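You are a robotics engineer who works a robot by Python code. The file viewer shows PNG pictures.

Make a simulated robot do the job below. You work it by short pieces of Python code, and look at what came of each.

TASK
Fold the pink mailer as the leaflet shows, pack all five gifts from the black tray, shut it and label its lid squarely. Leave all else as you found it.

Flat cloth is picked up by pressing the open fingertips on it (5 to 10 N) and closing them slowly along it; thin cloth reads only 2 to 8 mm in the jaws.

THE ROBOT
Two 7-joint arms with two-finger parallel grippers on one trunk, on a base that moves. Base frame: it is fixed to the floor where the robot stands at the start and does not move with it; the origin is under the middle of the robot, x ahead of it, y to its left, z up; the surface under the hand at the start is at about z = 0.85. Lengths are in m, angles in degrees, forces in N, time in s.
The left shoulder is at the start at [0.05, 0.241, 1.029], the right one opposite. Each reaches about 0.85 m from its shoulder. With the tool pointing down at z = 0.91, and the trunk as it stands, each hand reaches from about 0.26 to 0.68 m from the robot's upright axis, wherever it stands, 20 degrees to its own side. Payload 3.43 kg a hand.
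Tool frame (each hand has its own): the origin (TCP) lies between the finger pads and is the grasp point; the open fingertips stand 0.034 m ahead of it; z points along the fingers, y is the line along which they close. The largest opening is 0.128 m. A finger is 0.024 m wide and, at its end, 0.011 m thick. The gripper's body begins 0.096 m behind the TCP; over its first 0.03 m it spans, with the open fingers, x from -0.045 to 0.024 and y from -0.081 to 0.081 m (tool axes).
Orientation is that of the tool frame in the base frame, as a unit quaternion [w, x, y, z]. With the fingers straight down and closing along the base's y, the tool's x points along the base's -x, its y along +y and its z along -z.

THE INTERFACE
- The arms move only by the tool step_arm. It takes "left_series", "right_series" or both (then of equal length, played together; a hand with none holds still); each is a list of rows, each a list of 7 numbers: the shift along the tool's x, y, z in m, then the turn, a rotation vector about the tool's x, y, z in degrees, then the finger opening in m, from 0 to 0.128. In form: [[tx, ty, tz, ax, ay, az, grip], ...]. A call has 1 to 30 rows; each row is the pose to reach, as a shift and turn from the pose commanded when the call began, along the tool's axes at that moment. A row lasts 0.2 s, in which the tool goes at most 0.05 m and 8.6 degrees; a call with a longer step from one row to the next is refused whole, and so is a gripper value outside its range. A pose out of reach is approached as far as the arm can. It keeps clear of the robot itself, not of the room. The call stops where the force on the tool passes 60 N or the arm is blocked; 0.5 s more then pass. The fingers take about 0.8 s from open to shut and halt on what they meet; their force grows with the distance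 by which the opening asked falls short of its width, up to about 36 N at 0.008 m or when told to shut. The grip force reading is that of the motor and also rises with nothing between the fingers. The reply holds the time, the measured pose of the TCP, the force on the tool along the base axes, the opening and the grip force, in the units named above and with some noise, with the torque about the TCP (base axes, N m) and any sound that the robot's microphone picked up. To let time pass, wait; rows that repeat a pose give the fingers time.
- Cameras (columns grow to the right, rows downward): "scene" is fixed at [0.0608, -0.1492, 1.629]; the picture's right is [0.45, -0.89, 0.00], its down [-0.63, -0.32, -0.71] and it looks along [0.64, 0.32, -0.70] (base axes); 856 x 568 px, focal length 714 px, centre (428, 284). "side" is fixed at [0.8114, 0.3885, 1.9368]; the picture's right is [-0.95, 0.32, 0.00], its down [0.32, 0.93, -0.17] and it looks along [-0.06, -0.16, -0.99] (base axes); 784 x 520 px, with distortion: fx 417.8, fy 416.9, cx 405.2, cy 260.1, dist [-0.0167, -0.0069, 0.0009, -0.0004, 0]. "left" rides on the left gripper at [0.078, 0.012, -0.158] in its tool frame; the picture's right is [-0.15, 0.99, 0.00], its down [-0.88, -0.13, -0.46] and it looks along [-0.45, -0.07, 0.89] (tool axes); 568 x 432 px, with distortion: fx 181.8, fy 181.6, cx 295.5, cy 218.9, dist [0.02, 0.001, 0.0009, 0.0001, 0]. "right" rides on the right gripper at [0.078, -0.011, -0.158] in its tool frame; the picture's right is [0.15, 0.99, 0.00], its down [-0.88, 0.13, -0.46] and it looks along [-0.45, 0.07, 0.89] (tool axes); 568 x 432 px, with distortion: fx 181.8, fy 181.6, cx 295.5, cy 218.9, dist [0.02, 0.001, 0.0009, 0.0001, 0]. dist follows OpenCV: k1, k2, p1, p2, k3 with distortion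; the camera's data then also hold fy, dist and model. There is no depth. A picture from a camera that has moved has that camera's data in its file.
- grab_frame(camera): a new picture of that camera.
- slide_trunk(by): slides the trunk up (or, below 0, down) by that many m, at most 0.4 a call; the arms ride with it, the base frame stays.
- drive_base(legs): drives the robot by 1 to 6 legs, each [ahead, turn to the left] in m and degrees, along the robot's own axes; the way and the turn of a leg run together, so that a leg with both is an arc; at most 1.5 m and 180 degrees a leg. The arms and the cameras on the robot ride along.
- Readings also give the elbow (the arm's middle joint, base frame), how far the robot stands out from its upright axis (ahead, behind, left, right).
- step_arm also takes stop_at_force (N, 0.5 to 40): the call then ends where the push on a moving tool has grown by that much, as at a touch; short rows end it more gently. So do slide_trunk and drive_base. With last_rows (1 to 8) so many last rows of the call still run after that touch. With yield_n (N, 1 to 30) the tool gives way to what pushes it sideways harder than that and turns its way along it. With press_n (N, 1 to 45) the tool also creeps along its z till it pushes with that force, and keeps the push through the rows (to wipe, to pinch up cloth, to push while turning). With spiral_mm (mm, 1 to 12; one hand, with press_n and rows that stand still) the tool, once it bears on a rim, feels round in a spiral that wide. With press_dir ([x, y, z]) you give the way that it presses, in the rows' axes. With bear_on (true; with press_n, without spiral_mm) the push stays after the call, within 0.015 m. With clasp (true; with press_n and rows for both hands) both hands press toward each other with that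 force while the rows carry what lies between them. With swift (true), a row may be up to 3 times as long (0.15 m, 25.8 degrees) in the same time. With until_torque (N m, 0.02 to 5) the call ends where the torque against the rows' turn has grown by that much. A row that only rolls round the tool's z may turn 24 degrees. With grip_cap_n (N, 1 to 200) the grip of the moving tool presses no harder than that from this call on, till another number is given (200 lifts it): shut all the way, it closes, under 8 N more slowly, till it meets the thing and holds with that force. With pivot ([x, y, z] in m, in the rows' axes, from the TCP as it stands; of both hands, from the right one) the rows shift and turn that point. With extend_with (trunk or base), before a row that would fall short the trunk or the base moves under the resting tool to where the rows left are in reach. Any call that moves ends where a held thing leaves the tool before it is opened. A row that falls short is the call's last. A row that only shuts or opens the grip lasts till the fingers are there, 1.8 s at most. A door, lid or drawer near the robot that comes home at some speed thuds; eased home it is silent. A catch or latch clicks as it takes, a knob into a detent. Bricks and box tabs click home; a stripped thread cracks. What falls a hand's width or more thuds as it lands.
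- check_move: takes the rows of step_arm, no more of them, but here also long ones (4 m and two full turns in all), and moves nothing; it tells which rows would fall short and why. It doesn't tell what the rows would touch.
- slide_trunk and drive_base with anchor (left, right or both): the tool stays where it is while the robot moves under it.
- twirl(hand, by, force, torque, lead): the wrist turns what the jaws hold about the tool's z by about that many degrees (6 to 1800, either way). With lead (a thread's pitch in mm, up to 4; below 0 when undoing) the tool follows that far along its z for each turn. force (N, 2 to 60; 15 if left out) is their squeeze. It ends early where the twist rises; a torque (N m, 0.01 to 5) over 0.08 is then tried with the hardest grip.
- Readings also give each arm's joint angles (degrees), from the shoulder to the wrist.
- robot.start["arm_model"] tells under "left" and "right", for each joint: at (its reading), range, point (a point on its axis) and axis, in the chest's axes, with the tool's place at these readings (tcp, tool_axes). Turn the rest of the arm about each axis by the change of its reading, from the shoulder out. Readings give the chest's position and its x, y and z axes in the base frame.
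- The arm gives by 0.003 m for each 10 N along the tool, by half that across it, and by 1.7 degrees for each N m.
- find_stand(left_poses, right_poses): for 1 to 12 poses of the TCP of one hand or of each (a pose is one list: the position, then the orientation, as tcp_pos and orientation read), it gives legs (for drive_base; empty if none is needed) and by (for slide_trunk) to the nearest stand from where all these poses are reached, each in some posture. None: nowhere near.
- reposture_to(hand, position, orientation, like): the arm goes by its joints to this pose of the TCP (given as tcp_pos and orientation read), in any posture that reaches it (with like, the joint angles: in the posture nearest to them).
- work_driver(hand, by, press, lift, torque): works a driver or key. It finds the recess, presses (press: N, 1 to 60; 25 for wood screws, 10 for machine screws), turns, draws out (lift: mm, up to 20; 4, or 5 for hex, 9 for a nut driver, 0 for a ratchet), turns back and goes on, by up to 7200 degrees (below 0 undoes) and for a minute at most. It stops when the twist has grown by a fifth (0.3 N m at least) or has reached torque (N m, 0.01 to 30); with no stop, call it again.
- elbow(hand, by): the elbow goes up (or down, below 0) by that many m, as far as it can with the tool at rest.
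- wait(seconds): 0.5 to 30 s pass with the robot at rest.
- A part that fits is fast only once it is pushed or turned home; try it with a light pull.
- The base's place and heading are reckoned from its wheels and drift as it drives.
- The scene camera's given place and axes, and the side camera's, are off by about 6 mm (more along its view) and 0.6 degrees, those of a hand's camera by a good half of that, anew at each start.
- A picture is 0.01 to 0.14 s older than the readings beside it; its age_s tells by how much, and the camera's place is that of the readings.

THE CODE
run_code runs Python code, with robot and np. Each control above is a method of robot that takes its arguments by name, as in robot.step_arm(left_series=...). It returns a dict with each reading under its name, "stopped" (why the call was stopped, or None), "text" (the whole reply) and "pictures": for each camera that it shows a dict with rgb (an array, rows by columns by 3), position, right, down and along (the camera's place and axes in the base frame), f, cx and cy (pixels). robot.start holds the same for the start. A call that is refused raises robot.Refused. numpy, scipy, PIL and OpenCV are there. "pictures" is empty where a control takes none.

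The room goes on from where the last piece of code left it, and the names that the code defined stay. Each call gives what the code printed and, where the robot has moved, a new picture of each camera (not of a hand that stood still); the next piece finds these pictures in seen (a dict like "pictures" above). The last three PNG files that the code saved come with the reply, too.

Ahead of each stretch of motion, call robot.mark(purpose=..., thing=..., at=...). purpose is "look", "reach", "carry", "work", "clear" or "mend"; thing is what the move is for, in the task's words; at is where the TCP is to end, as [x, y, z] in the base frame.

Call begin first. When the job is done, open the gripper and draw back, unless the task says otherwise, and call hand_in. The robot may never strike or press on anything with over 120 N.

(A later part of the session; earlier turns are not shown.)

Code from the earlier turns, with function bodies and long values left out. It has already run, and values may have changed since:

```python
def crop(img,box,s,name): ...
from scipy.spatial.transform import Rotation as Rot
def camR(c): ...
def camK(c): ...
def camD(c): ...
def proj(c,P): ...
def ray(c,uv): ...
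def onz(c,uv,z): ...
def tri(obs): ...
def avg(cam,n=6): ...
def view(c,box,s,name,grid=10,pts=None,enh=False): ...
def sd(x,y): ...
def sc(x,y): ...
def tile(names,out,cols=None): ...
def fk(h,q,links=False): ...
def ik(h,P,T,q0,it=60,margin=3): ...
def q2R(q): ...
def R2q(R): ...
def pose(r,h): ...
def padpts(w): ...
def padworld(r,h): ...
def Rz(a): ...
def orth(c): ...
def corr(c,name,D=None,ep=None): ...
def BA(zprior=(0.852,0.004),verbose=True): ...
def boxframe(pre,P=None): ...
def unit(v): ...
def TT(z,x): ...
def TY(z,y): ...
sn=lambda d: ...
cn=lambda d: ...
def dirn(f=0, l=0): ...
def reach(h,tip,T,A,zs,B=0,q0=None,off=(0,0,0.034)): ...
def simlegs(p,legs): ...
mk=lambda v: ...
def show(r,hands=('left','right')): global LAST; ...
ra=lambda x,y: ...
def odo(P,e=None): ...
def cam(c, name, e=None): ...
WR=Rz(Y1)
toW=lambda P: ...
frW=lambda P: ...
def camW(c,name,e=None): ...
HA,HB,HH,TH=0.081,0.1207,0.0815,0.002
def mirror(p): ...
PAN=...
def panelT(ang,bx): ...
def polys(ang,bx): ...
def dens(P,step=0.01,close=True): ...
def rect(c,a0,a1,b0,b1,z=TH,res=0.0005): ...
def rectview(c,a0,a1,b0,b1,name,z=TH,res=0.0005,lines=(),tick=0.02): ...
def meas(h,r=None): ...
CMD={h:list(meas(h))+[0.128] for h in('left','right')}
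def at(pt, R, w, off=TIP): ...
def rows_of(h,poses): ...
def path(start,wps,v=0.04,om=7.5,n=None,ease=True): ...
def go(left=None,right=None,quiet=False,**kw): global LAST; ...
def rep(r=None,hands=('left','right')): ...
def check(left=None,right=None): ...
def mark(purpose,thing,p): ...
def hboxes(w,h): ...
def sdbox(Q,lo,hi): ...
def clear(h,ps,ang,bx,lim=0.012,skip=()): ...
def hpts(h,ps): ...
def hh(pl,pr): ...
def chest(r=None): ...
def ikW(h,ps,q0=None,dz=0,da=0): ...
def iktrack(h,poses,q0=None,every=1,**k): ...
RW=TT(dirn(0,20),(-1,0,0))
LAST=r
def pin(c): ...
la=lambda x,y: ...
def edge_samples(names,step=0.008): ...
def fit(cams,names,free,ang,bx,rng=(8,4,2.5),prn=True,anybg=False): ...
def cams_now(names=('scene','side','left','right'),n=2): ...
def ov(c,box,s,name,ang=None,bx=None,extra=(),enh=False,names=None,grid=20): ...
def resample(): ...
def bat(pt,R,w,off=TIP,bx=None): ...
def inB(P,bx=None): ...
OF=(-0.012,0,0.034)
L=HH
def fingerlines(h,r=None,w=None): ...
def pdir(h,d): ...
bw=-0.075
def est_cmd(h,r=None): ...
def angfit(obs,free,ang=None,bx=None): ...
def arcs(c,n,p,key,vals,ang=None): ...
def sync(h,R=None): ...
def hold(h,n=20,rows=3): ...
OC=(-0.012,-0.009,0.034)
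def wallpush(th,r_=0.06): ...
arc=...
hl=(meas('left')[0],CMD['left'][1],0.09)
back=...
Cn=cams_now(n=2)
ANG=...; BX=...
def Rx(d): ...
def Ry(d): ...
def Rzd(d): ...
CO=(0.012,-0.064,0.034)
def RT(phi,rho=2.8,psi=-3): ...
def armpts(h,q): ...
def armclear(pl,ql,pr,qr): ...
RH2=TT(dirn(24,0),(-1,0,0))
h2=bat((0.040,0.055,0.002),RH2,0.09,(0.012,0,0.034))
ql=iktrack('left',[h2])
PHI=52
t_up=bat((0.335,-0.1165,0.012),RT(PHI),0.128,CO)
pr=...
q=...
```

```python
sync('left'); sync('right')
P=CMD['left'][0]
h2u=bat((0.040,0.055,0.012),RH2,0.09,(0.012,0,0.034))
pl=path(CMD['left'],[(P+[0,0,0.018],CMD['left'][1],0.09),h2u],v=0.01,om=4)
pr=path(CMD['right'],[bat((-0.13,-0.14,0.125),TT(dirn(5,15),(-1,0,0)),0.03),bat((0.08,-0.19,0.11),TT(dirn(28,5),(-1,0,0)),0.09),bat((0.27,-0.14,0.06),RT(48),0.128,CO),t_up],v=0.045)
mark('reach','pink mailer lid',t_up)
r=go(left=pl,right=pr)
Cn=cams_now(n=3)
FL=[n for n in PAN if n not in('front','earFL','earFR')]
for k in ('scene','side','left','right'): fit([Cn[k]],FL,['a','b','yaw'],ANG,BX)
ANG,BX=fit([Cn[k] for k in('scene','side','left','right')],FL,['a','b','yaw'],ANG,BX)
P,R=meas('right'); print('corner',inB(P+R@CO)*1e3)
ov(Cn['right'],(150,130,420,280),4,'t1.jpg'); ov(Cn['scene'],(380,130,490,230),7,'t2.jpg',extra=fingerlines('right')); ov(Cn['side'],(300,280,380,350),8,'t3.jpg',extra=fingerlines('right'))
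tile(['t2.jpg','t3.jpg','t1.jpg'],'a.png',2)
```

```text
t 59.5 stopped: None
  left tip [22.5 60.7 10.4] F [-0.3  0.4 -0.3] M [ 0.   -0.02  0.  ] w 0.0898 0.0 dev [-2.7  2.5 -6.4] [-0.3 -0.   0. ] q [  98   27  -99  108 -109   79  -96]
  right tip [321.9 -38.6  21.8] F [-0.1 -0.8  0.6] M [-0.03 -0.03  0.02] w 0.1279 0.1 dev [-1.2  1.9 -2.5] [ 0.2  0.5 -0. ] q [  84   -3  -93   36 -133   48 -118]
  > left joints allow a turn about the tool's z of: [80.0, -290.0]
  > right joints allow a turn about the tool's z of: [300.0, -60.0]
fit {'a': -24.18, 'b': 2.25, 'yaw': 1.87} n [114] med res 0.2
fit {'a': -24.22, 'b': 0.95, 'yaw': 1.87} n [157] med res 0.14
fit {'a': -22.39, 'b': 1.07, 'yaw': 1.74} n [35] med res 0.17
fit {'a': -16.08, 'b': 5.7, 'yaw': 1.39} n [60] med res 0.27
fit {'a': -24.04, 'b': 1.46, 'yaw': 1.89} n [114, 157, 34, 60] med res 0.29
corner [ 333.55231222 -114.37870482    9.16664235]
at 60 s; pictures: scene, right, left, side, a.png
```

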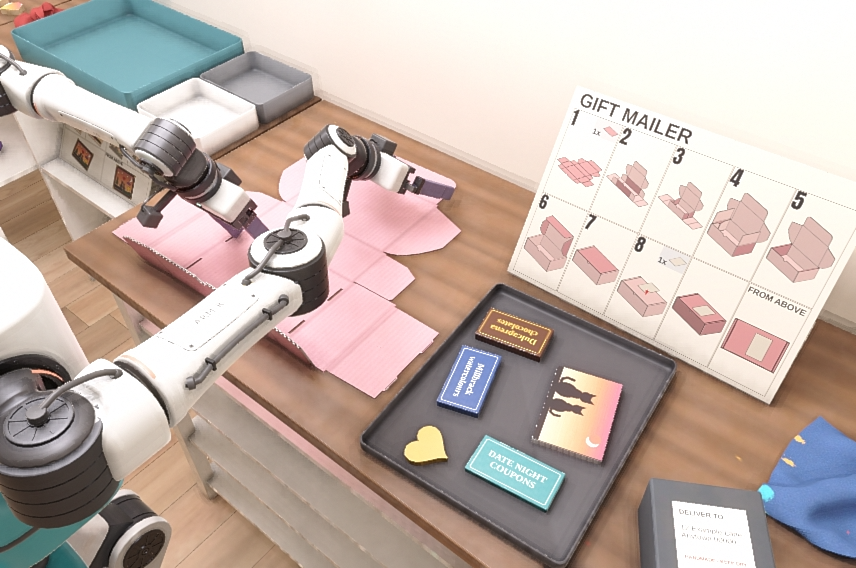

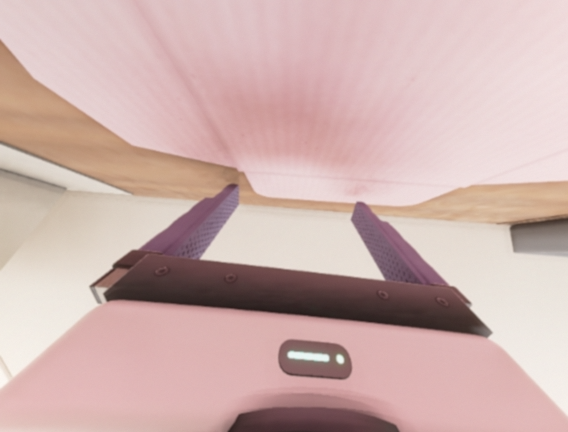

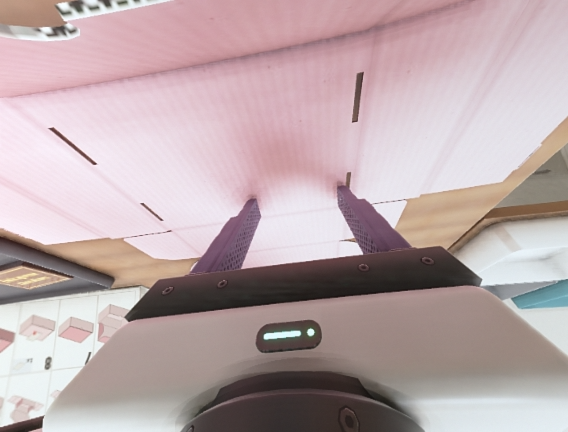

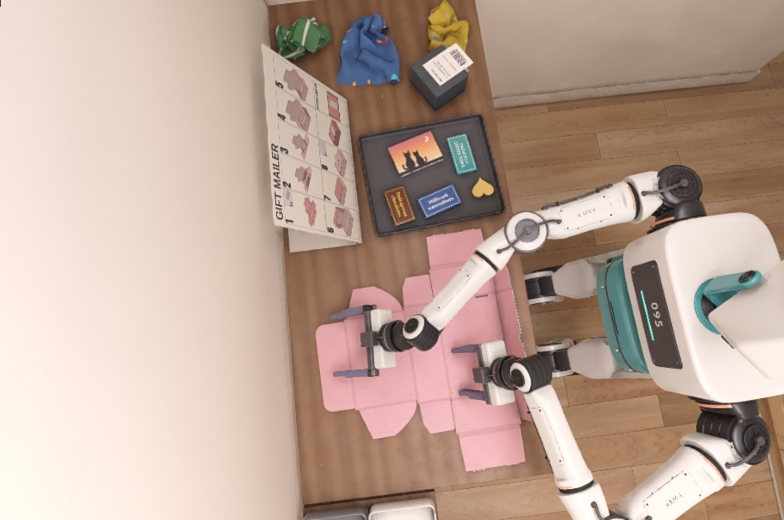

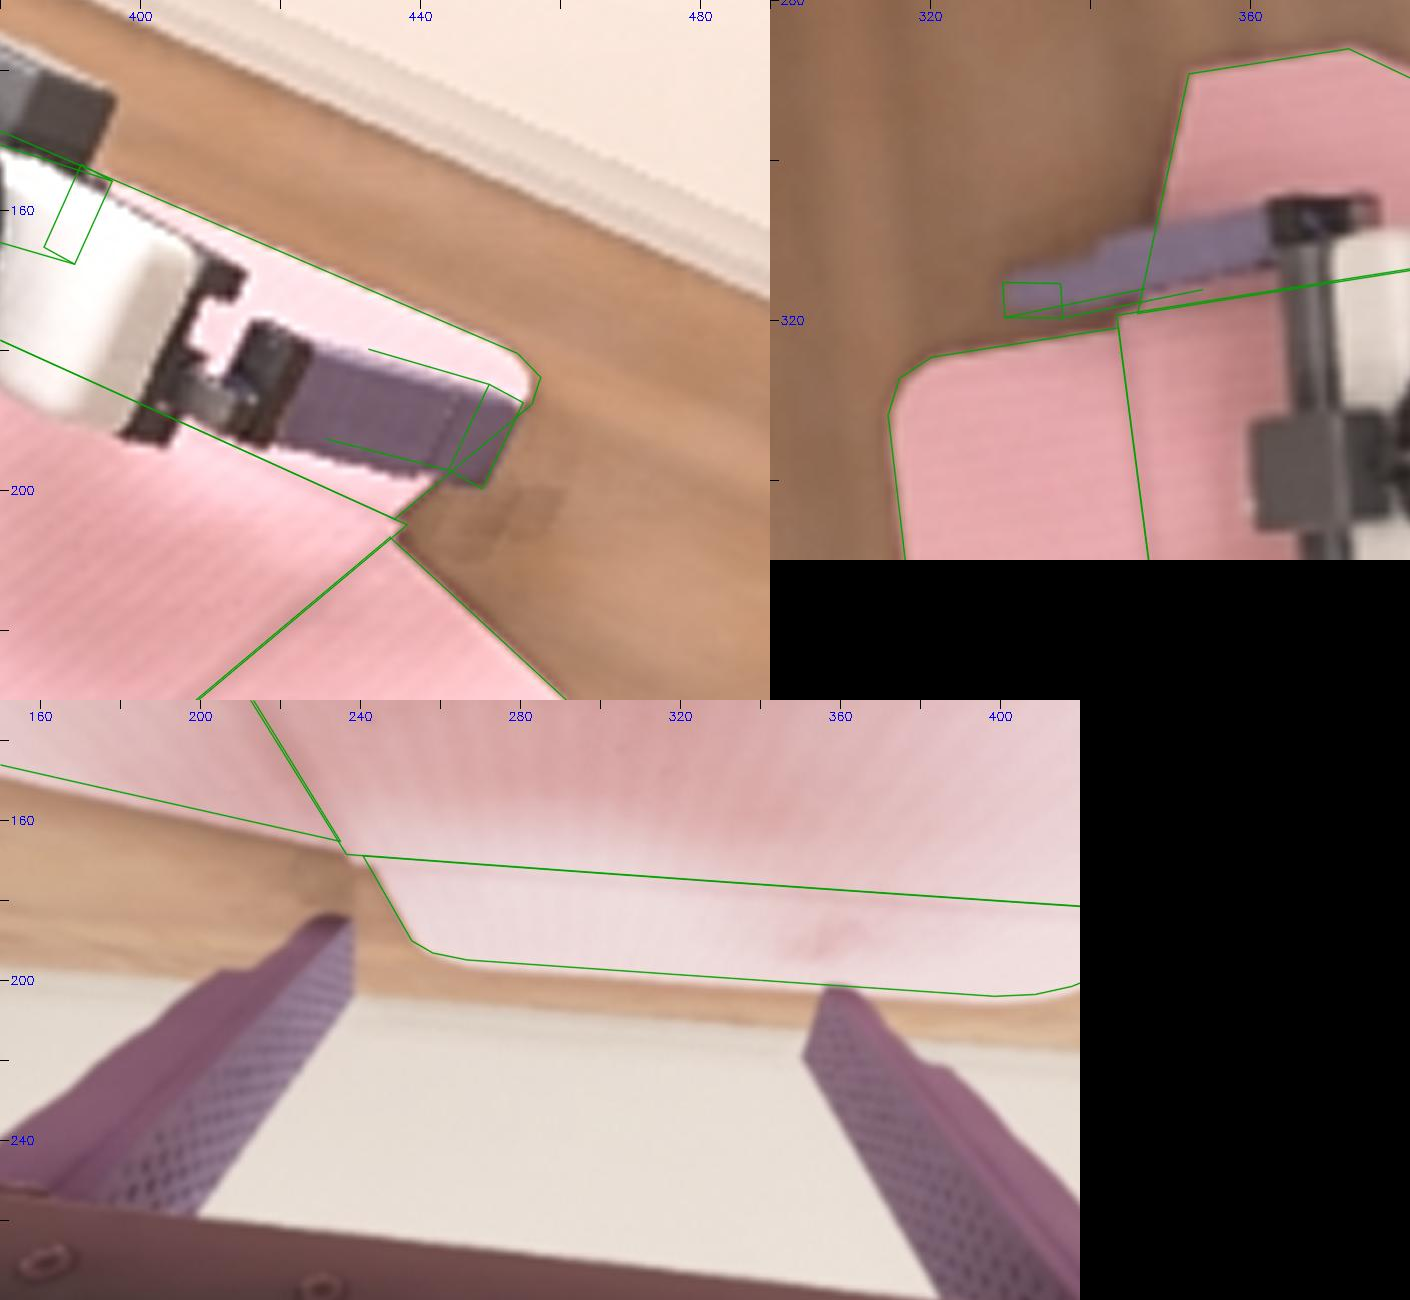

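```python
def est_cmd(h,r=None):
    r=r or LAST; P,R=meas(h,r); F=mf(h,r)
    if np.linalg.norm(F)<1.5: F=F*0
    return P-F*0.00055,R
import re
def mf(h,r=None):
    r=r or LAST; m=re.search(h+r'_mean force: \[(.*?)\]',r['text'])
    F=np.array(r[h+'_force'])@WR
    if m:
        Fm=np.array([float(x) for x in m.group(1).split(',')])@WR
        if np.linalg.norm(Fm-F)<3: F=Fm
    return F
sync('left'); sync('right')
mark('work','pink mailer base',CMD['left']); hold('left',38,7); rep(None,['left'])
P,R,w=CMD['right']
mark('reach','pink mailer lid',(P+[0,0,-0.009],R,w))
r=go(right=path(CMD['right'],[(P+[0,0,-0.016],R,w)],v=0.002,ease=False),stop_at_force=2.5)
P,R=meas('right'); print('corner',inB(P+R@CO)*1e3,'other',inB(P+R@[0.012,0.064,0.034])*1e3)
```

```text
t 61.1 stopped: None
  left tip [27.7 60.   7.2] F [-15.1   3.8  36.2] M [0.26 0.4  0.07] w 0.0897 0.0 dev [0. 0. 0.] [ 0.1 -0.3  0.2] q [  97   26  -99  106 -110   79  -96]
  > left_mean force: [-8.1, 3.76, 21.5]
  > left_still pressing with: 38
  > right_mean force: [0.08, 0.17, -0.15]
  > left joints allow a turn about the tool's z of: [80.0, -300.0]
t 63.4 stopped: stopped in row 8 (right hand): the force on the tool changed by as much as was asked; the commanded pose now lies on the row's line, as far along as the tool got
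  right tip [320.  -41.1  11.2] F [ 0.9 -0.5  1.1] M [-0.13 -0.04  0.02] w 0.1279 0.7 dev [0. 0. 0.] [-0.   0.1 -0.3] q [  83   -4  -94   35 -134   46 -117]
  > left_still pressing with: 38
  > right joints allow a turn about the tool's z of: [300.0, -60.0]
  > stopped in row 8 (right hand): the force on the tool changed by as much as was asked; the commanded pose now lies on the row's line, as far along as the tool got
corner [ 331.35488043 -116.88326586   -1.25923891] other [338.72578832  10.75692625   4.8768084 ]
at 63 s; pictures: scene, right, left, side
```

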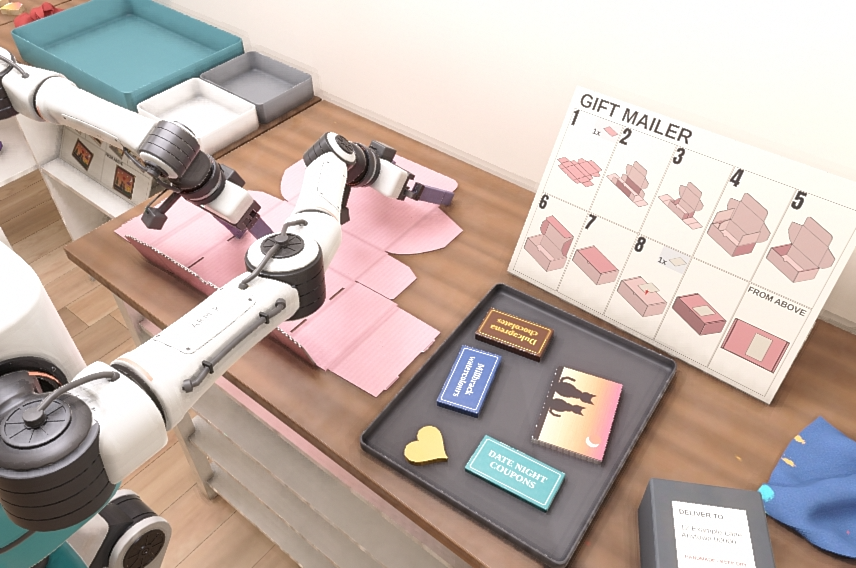

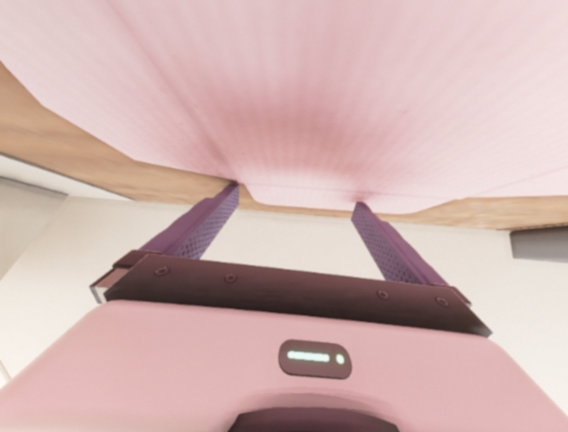

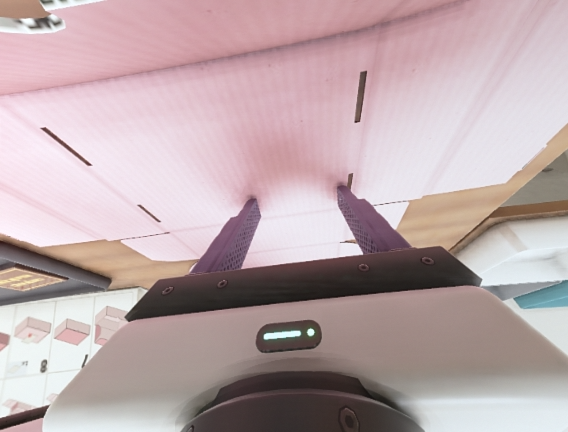

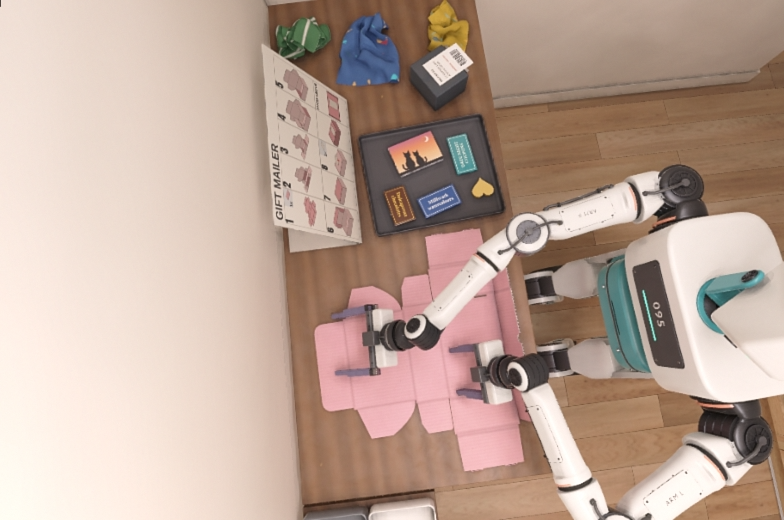

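```python
def hold(h,n=20,rows=3,shift=(0,0,0)):
    P,R,w=CMD[h]; k=max(1,rows-2)
    ps=[(P+np.array(shift)*min(1,(i+1)/k),R,w) for i in range(rows)]
    return go(**{h:ps},press_n=n,press_dir=[float(x) for x in R.T@[0,0,-1.]],bear_on=True,quiet=True)
mark('work','pink mailer base',CMD['left']); hold('left',38,6,(-0.0075,0.0018,0)); rep(None)
Cn=cams_now(n=3)
ANG,BX=fit([Cn[k] for k in('scene','side','left')],FL,['a','b','yaw'],ANG,[BX[0]+0.003,BX[1],BX[2]])
P,R=meas('right'); print('corner',inB(P+R@CO)*1e3,'other',inB(P+R@[0.012,0.064,0.034])*1e3)
view(Cn['right'],(205,150,385,225),8,'a.png')
```

```text
t 64.8 stopped: None
  left tip [29.2 61.   6.9] F [-0.2 -1.2 37.3] M [ 0.39 -0.11  0.06] w 0.0897 0.2 dev [0. 0. 0.] [ 0.  -1.9  0. ] q [  97   26 -100  107 -112   79  -95]
  right tip [320.8 -40.5  11.4] F [ 0.6 -0.9  1.5] M [-0.04  0.01 -0.01] w 0.1279 0.0 dev [1.2 0.3 0.6] [-0.1 -0.2 -0.2] q [  83   -3  -94   35 -135   46 -117]
  > left_mean force: [-1.44, -0.3, 37.17]
  > left_still pressing with: 38
  > right_mean force: [0.02, -0.2, 1.28]
  > left joints allow a turn about the tool's z of: [80.0, -300.0]
fit {'a': -20.8, 'b': 0.77, 'yaw': 1.73} n [115, 158, 45] med res 0.26
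corner [ 329.45541185 -114.57839773   -1.14760485] other [336.20942235  13.09814142   4.94211544]
at 65 s; pictures: scene, side, a.png
```

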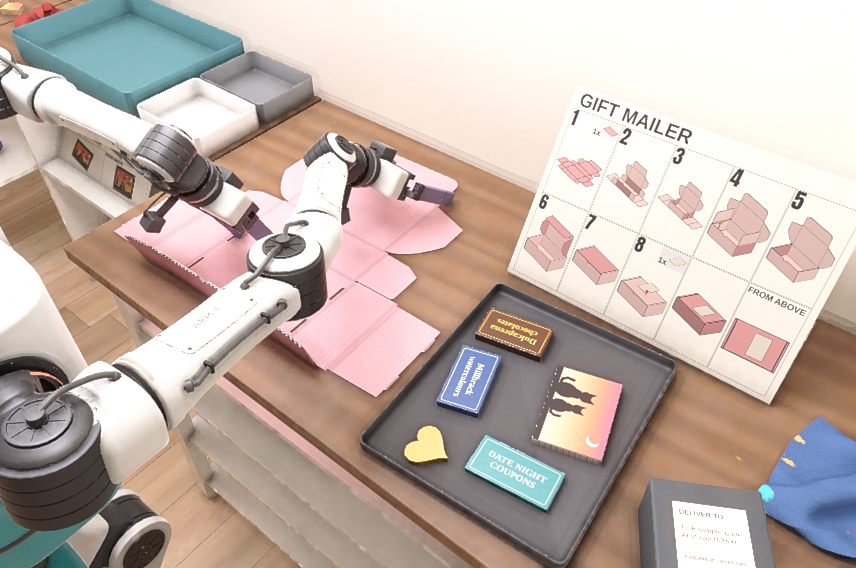

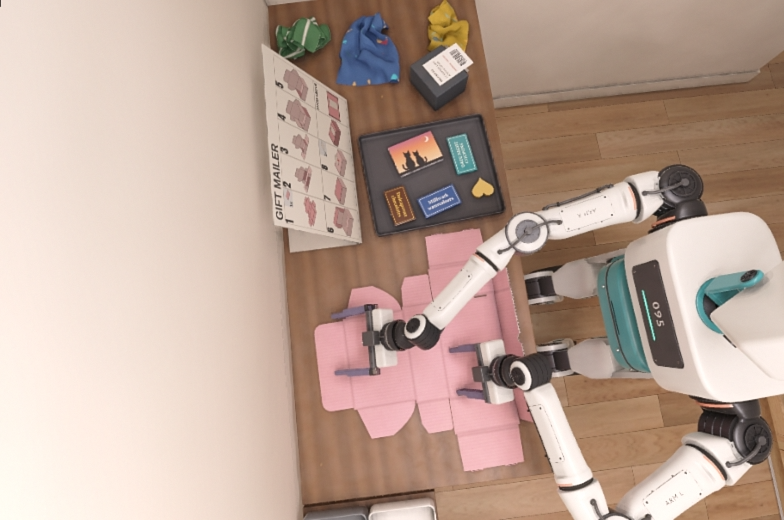

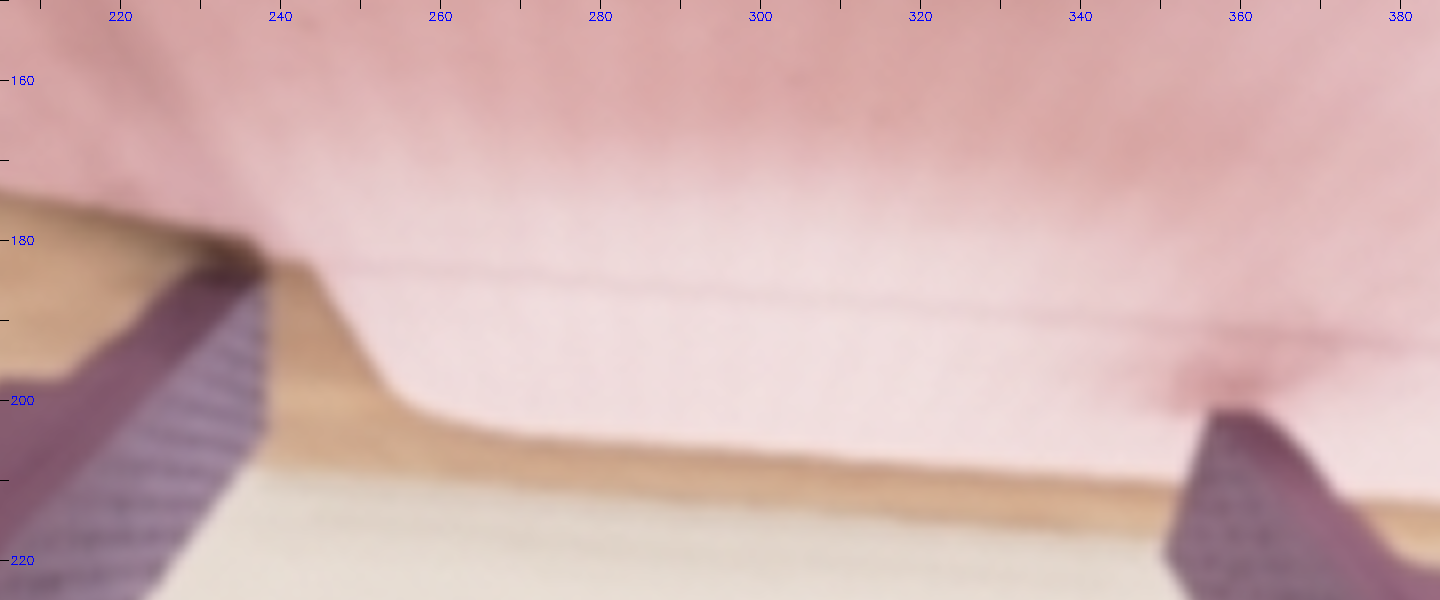

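```python
Rb=Rzd(BX[2]); P,R,w=CMD['right']
ps=[(P+Rb@np.array(d)*1e-3,R,w) for d in [(2,1,-0.8),(4,2.5,-1.3),(5,4.5,-1.5),(5,6.5,-1.5),(5,8.5,-1.5),(5,10,-1.5),(5,11,-1.5),(5,11,-1.5),(5,11,-1.5),(5,11,-1.5)]]
mark('reach','pink mailer lid',ps[-1])
r=go(right=ps); print(mf('right')@Rb,mf('left')@Rb)
P,R=meas('right'); print('corner',inB(P+R@CO)*1e3,'other',inB(P+R@[0.012,0.064,0.034])*1e3)
c=camW(avg('right',3),'right'); view(c,(205,150,385,225),8,'a.png')
```

```text
t 66.8 stopped: None
  right tip [324.1 -32.3  11.1] F [-1.6 -3.4  2.3] M [-0.33  0.   -0.24] w 0.1281 0.6 dev [ 1.3 -0.1  0.1] [-0.7 -0.1 -0.6] q [  82   -8  -94   27 -133   45 -120]
  > left_mean force: [-0.24, -0.84, 36.48]
  > left_still pressing with: 38
  > right_mean force: [-3.3, -3.3, 3.21]
  > right joints allow a turn about the tool's z of: [300.0, -50.0]
[-2.68750668 -3.81540402  3.21      ] [-0.09291891 -0.86865763 36.48      ]
corner [ 332.55099211 -106.48144856   -0.73439228] other [340.22018183  21.19817972   4.07144308]
at 67 s; pictures: scene, right, side, a.png
```

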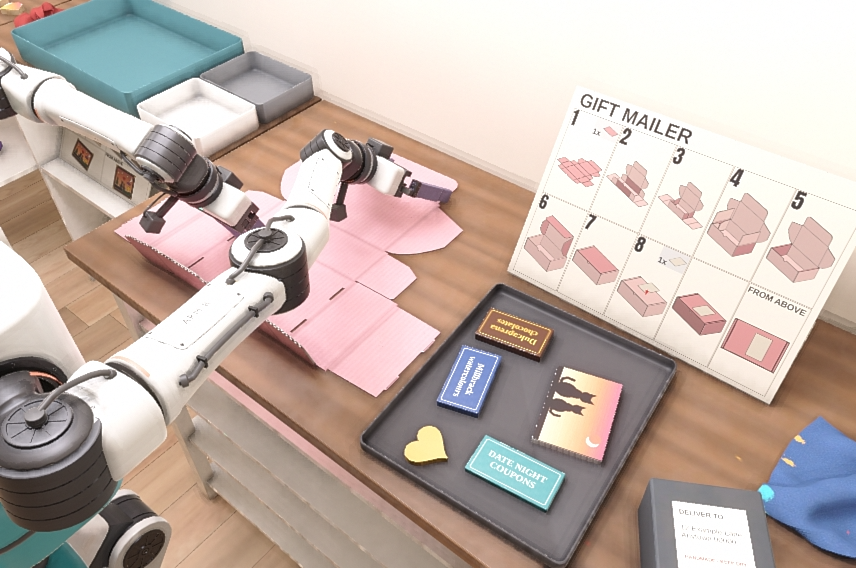

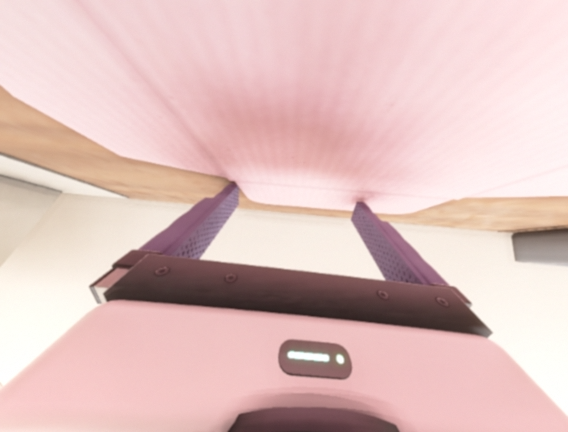

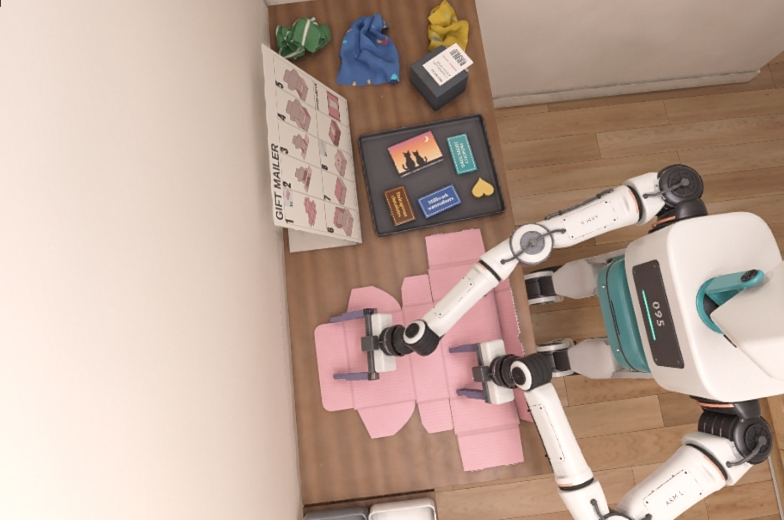

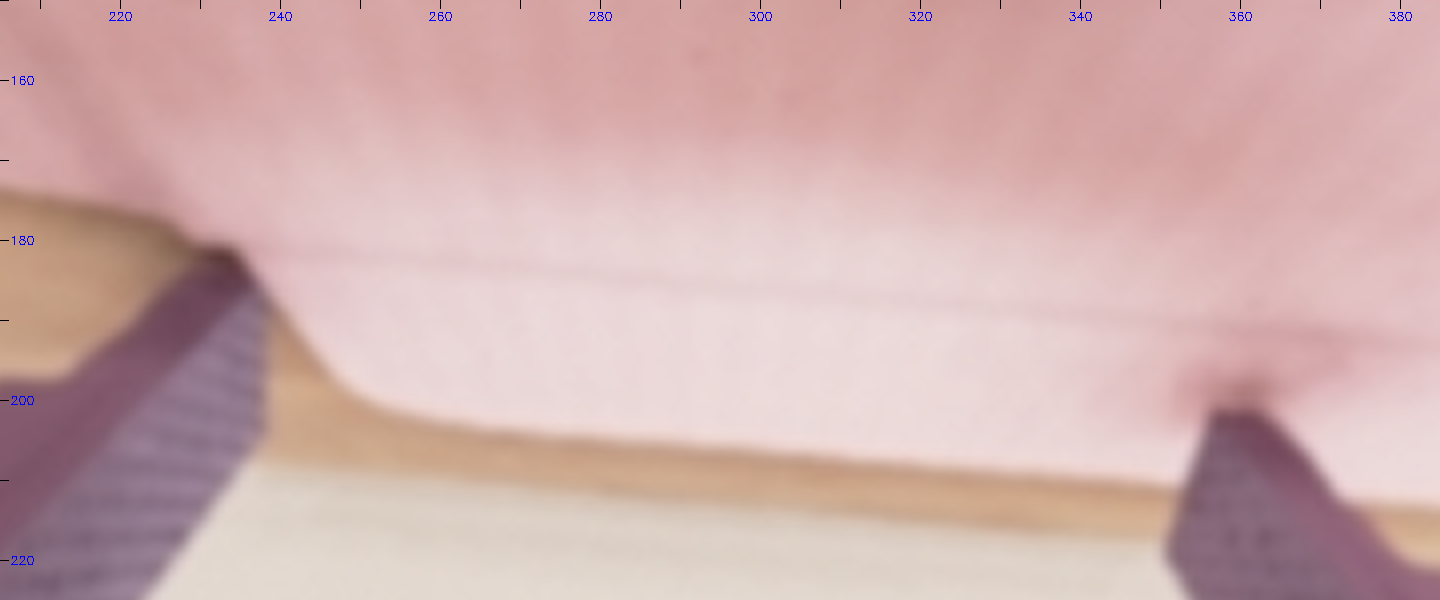

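```python
P,R,w=CMD['right']; C0=inB(P+R@CO); R0_=Rb.T@R
r0=0.3325-HA
def lidpose(th):
    rr=r0-0.0012*min(1,(th/18)**2)
    d=np.array([rr*cn(th)-r0-0.0015,0,rr*sn(th)+0.0017+0.0007*min(1,th/10)])
    return bat(C0+d,Rx(min(th,4)*0.15+0.13*th)@Ry(-0.1*th)@R0_,0.128,CO)
pre_=bat(C0+[-0.001,0.001,0],R0_,0.128,CO)
ps=[pre_]*5+[lidpose(t) for t in (0,0.6,1.5,3,5,7,9,11,13,14,14,14,14)]
mark('work','pink mailer back wall and lid',lidpose(34))
r=go(right=ps,press_n=6.5,press_dir=pdir('right',(0,1,0))); CMD['right']=list(ps[-1])
print(mf('right')@Rb,mf('left')@Rb)
P,R=meas('right'); print('corner',inB(P+R@CO)*1e3,'other',inB(P+R@[0.012,0.064,0.034])*1e3)
c=camW(avg('right',3),'right'); view(c,(205,150,385,225),8,'a.png')
```

```text
t 70.6 stopped: None
  right tip [315.6 -32.7  73.8] F [ 3.2 -6.1 -1.1] M [-0.13 -0.09  0.03] w 0.1281 0.6 dev [0. 0. 0.] [-0.6  0.2 -0.3] q [  88   -1  -92   42 -133   52 -115]
  > left_mean force: [-1.16, -0.2, 37.3]
  > left_still pressing with: 38
  > right_mean force: [0.93, -6.51, -0.49]
  > right joints allow a turn about the tool's z of: [300.0, -60.0]
[ 2.02883615 -6.25530366 -0.49      ] [-1.10875711 -0.3952944  37.3       ]
corner [ 324.58694034 -106.08214609   58.95878505] other [331.51509052  21.30050999  69.43063615]
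at 71 s; pictures: scene, right, side, a.png
```

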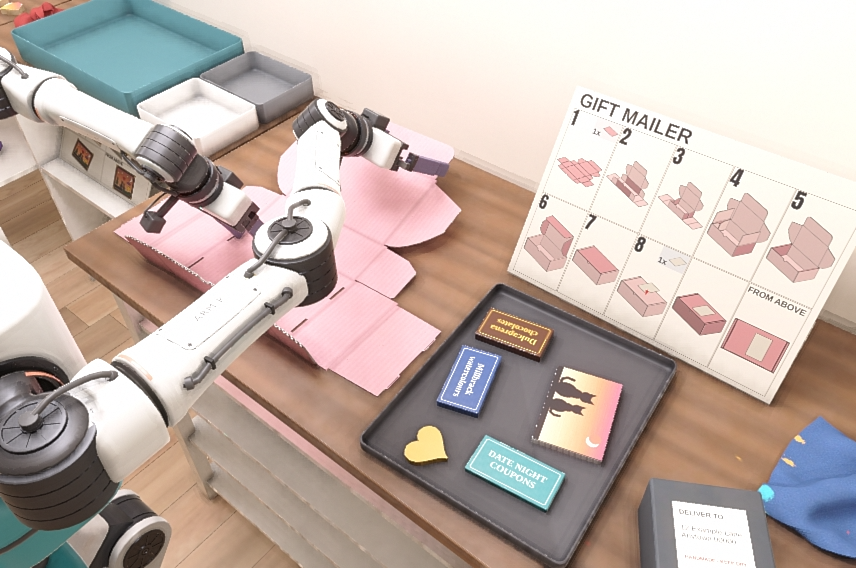

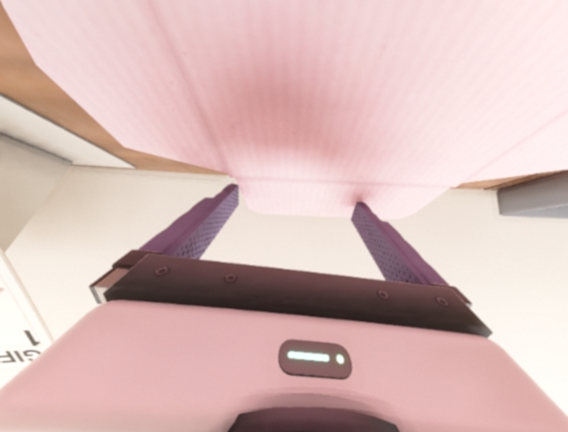

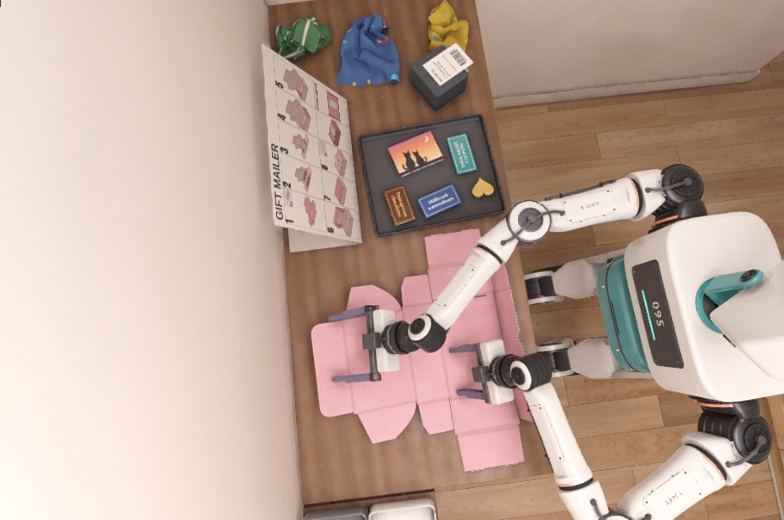

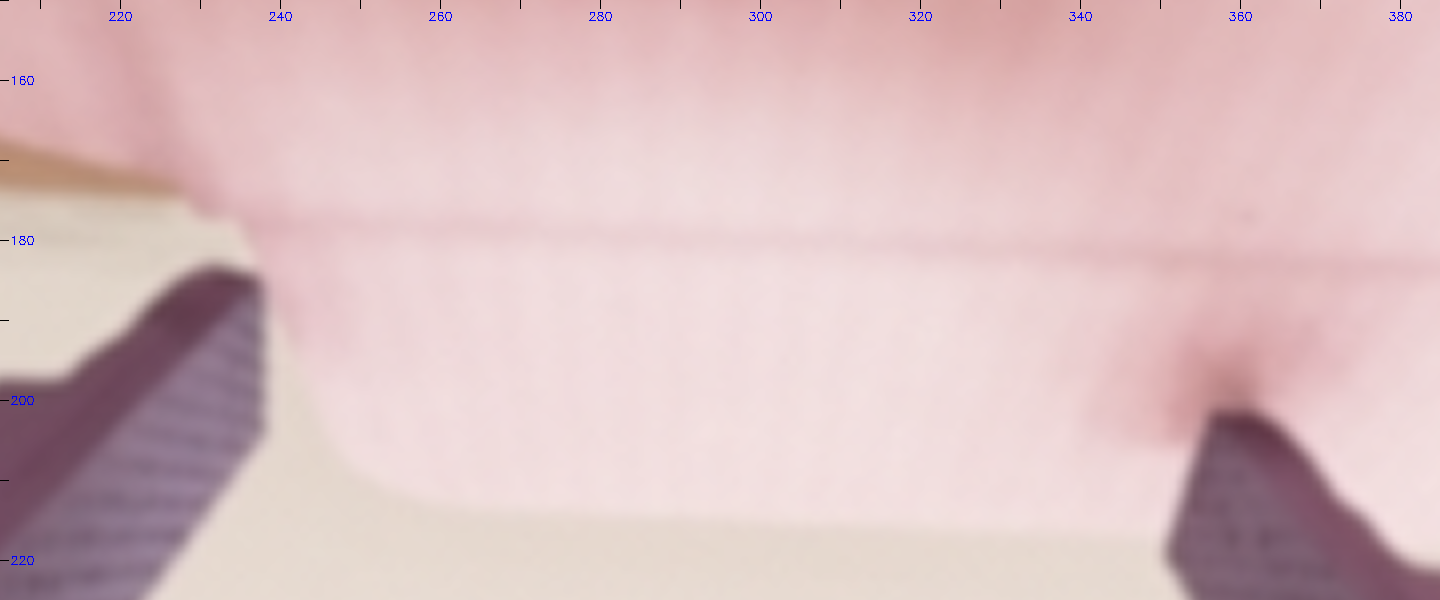

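```python
p14=lidpose(14); C14=inB(p14[0]+p14[1]@CO); Rrel14=Ry(14)@Rb.T@p14[1]
def lid2(th):
    rr=r0-0.0002; d=np.array([rr*(cn(th)-cn(14)),0,rr*(sn(th)-sn(14))])+np.array([cn(th),0,sn(th)])*(0.0006*min(1,(th-14)/6)-0.0008*(th-14)/46)
    return bat(C14+d,Ry(-th)@Rx(0.27*(th-14))@Ry(0.68*(th-14))@Rrel14,0.128,CO)
hl=(*meas('left'),0.09); ql=LAST['left_joint angles']; q=LAST['right_joint angles']; okk=True
for th in (14,25,35,45,53,60):
    p=lid2(th); q,e,er,el=ikW('right',p,q); ac=armclear(hl,ql,p,q); an={'front':69,'back':th-7,'lid':10}
    print(th,round(e*1e3),q.round(),ac,clear('right',p,an,BX),clear('left',hl,an,BX,skip=('base','outL'))); okk&=min(ac)>10
if okk:
    ps=[lid2(t) for t in [14.5,15.5,17]+list(np.arange(19,58.1,2.6))+[59.3,60,60,60]]
    mark('work','pink mailer back wall and lid',ps[-1])
    r=go(right=ps,press_n=6.5,press_dir=pdir('right',(0,1,0)))
    print(mf('right')@Rb,mf('left')@Rb)
    P,R=meas('right'); print('corner',inB(P+R@CO)*1e3)
```

```text
14 0 [  94.   -0. -106.   45. -123.   47. -110.] (61, 106, 68, 92) [('tuck', 'tip-', -0.8), ('tuck', 'tip+', 7.8), ('lid', 'tip-', 8.7)] []
25 0 [ 100.    7. -106.   59. -127.   49. -101.] (56, 104, 83, 74) [('tuck', 'tip-', -1.0), ('lid', 'tip-', 9.7)] []
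35 0 [ 104.   13. -105.   72. -131.   51.  -95.] (47, 95, 77, 67) [('tuck', 'tip-', -0.9), ('lid', 'tip-', 10.1)] []
45 0 [ 107.   19. -103.   84. -135.   54.  -91.] (43, 90, 71, 71) [('tuck', 'tip-', -0.9), ('lid', 'tip-', 10.4)] []
53 0 [ 108.   24. -100.   94. -138.   57.  -89.] (44, 91, 70, 74) [('tuck', 'tip-', -0.9), ('lid', 'tip-', 10.5)] []
60 0 [ 108.   28.  -98.  102. -141.   59.  -87.] (46, 97, 77, 65) [('tuck', 'tip-', -1.0), ('lid', 'tip-', 10.6)] []
t 75.4 stopped: None
  right tip [182.5 -37.6 240.3] F [ 0.7 -5.3  0.1] M [-0.16 -0.03 -0.1 ] w 0.1281 0.9 dev [0. 0. 0.] [-0.3  0.2 -0.6] q [ 100   28  -87  101 -144   64  -95]
  > left_mean force: [-0.75, 0.4, 37.51]
  > left_still pressing with: 38
  > right_mean force: [1.11, -4.94, 0.88]
  > right joints allow a turn about the tool's z of: [300.0, -130.0]
[ 1.93788541 -4.67763831  0.88      ] [-0.80732454  0.26594565 37.51      ]
corner [ 206.90057891 -104.80306754  216.28994487]
at 75 s; pictures: scene, right, side
```

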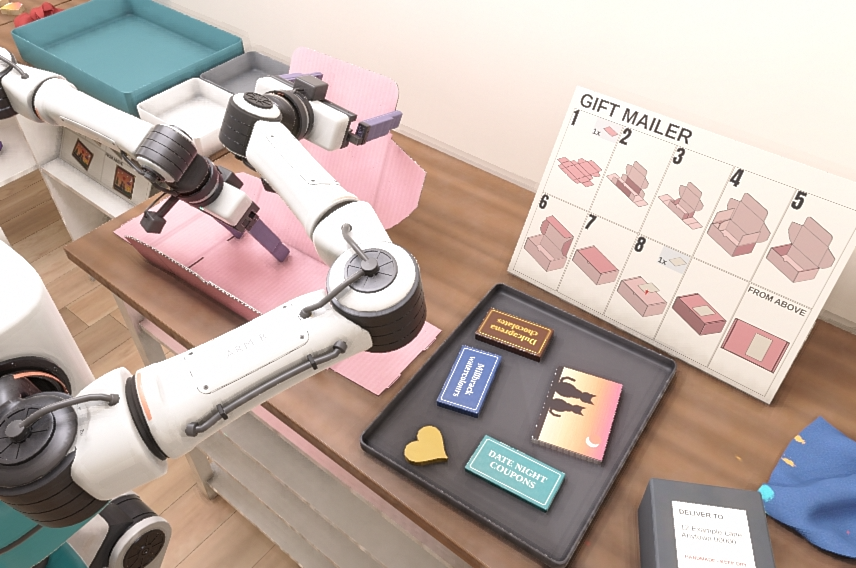

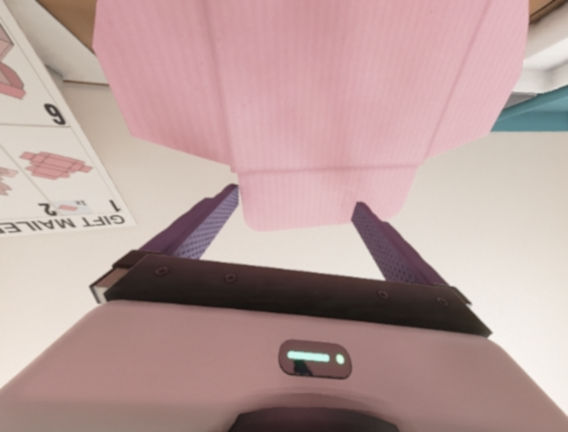

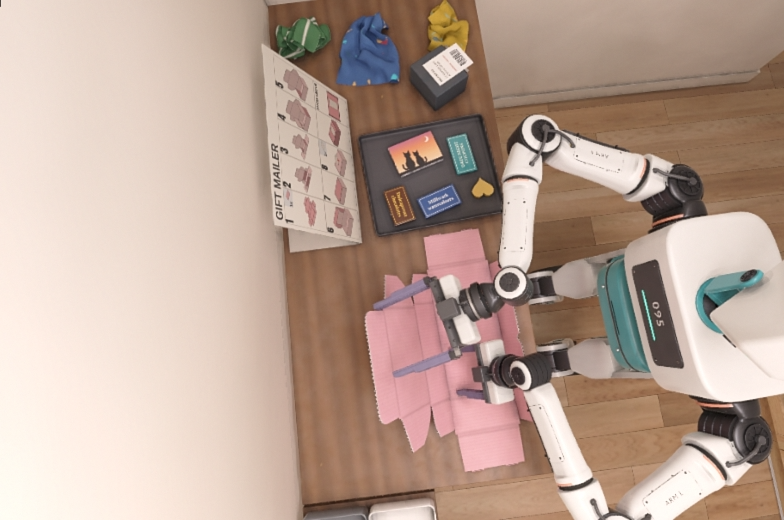

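```python
Cn=cams_now(n=2)
LID=['lid','tuck','wingL','wingR','back','earBL','earBR']
a_,_=fit([Cn[k] for k in('scene','side','right')],LID,['back','lid'],{'front':69,'back':53,'lid':10},BX,anybg=True)
CMD['right']=list(lid2(60))
def off(p,d,w=None): return (p[0]+Rzd(BX[2])@np.array(d,float),p[1],p[2] if w is None else w)
ps=[lid2(t) for t in (58,54,49,44)]+[off(lid2(39),(0,-0.003,0)),off(lid2(36),(0,-0.010,0)),off(lid2(35),(0,-0.018,0.002))]
mark('clear','pink mailer lid',ps[-1])
r=go(right=ps)
sync('left'); P=CMD['left'][0]
RH3=TT(dirn(5,-20),(-1,0,0)); h3=bat((0.0,0.25,0.02),RH3,0.0)
pl=path(CMD['left'],[(P+[0,0.005,0.04],CMD['left'][1],0.085),bat((0.01,0.16,0.035),TT(dirn(14,-10),(-1,0,0)),0.04),h3],v=0.03)
mark('reach','pink mailer left flap',h3)
r=go(left=pl)
Cn=cams_now(n=2)
ANG,BX=fit([Cn[k] for k in('scene','side','left')],['base','outL','inL','outR','inR'],['a','b','yaw'],ANG,BX)
for b0 in (15,22,29): a_,_=fit([Cn[k] for k in('scene','side','right')],LID,['back','lid'],{'front':69,'back':b0,'lid':1},BX,rng=(16,10,5,2.5))
ov(Cn['scene'],(240,60,500,320),4,'a.png',ang=a_)
```

```text
fit {'back': 52.7, 'lid': 11.14} n [65, 103, 41] med res 0.81
t 77.3 stopped: None
  right tip [270.7 -46.6 166.9] F [ 0.2  0.1 -0.2] M [-0.01  0.03  0.02] w 0.1277 0.1 dev [-0.9  4.2  0.2] [0.2 0.1 0.1] q [  95   17  -90   74 -138   57 -103]
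  > left_still pressing with: 38
  > right joints allow a turn about the tool's z of: [300.0, -100.0]
t 80.0 stopped: None
  left tip [-32.4 252.5  17.5] F [0.4 0.4 0.2] M [ 0.   -0.06 -0.01] w 0.0 27.6 dev [-4.1  1.9 -2.5] [-0.1 -0.1 -0.1] q [  91   67  -89  103  -76   76 -144]
  > left joints allow a turn about the tool's z of: [20.0, -320.0]
fit {'a': -19.83, 'b': -0.1, 'yaw': 2.35} n [24, 42, 25] med res 0.4
fit {'back': 6.33, 'lid': -4.99} n [87, 98, 66] med res 0.64
fit {'back': 6.31, 'lid': -4.97} n [87, 98, 66] med res 0.64
fit {'back': 6.36, 'lid': -5.04} n [87, 98, 65] med res 0.63
at 80 s; pictures: scene, right, left, side, a.png
```

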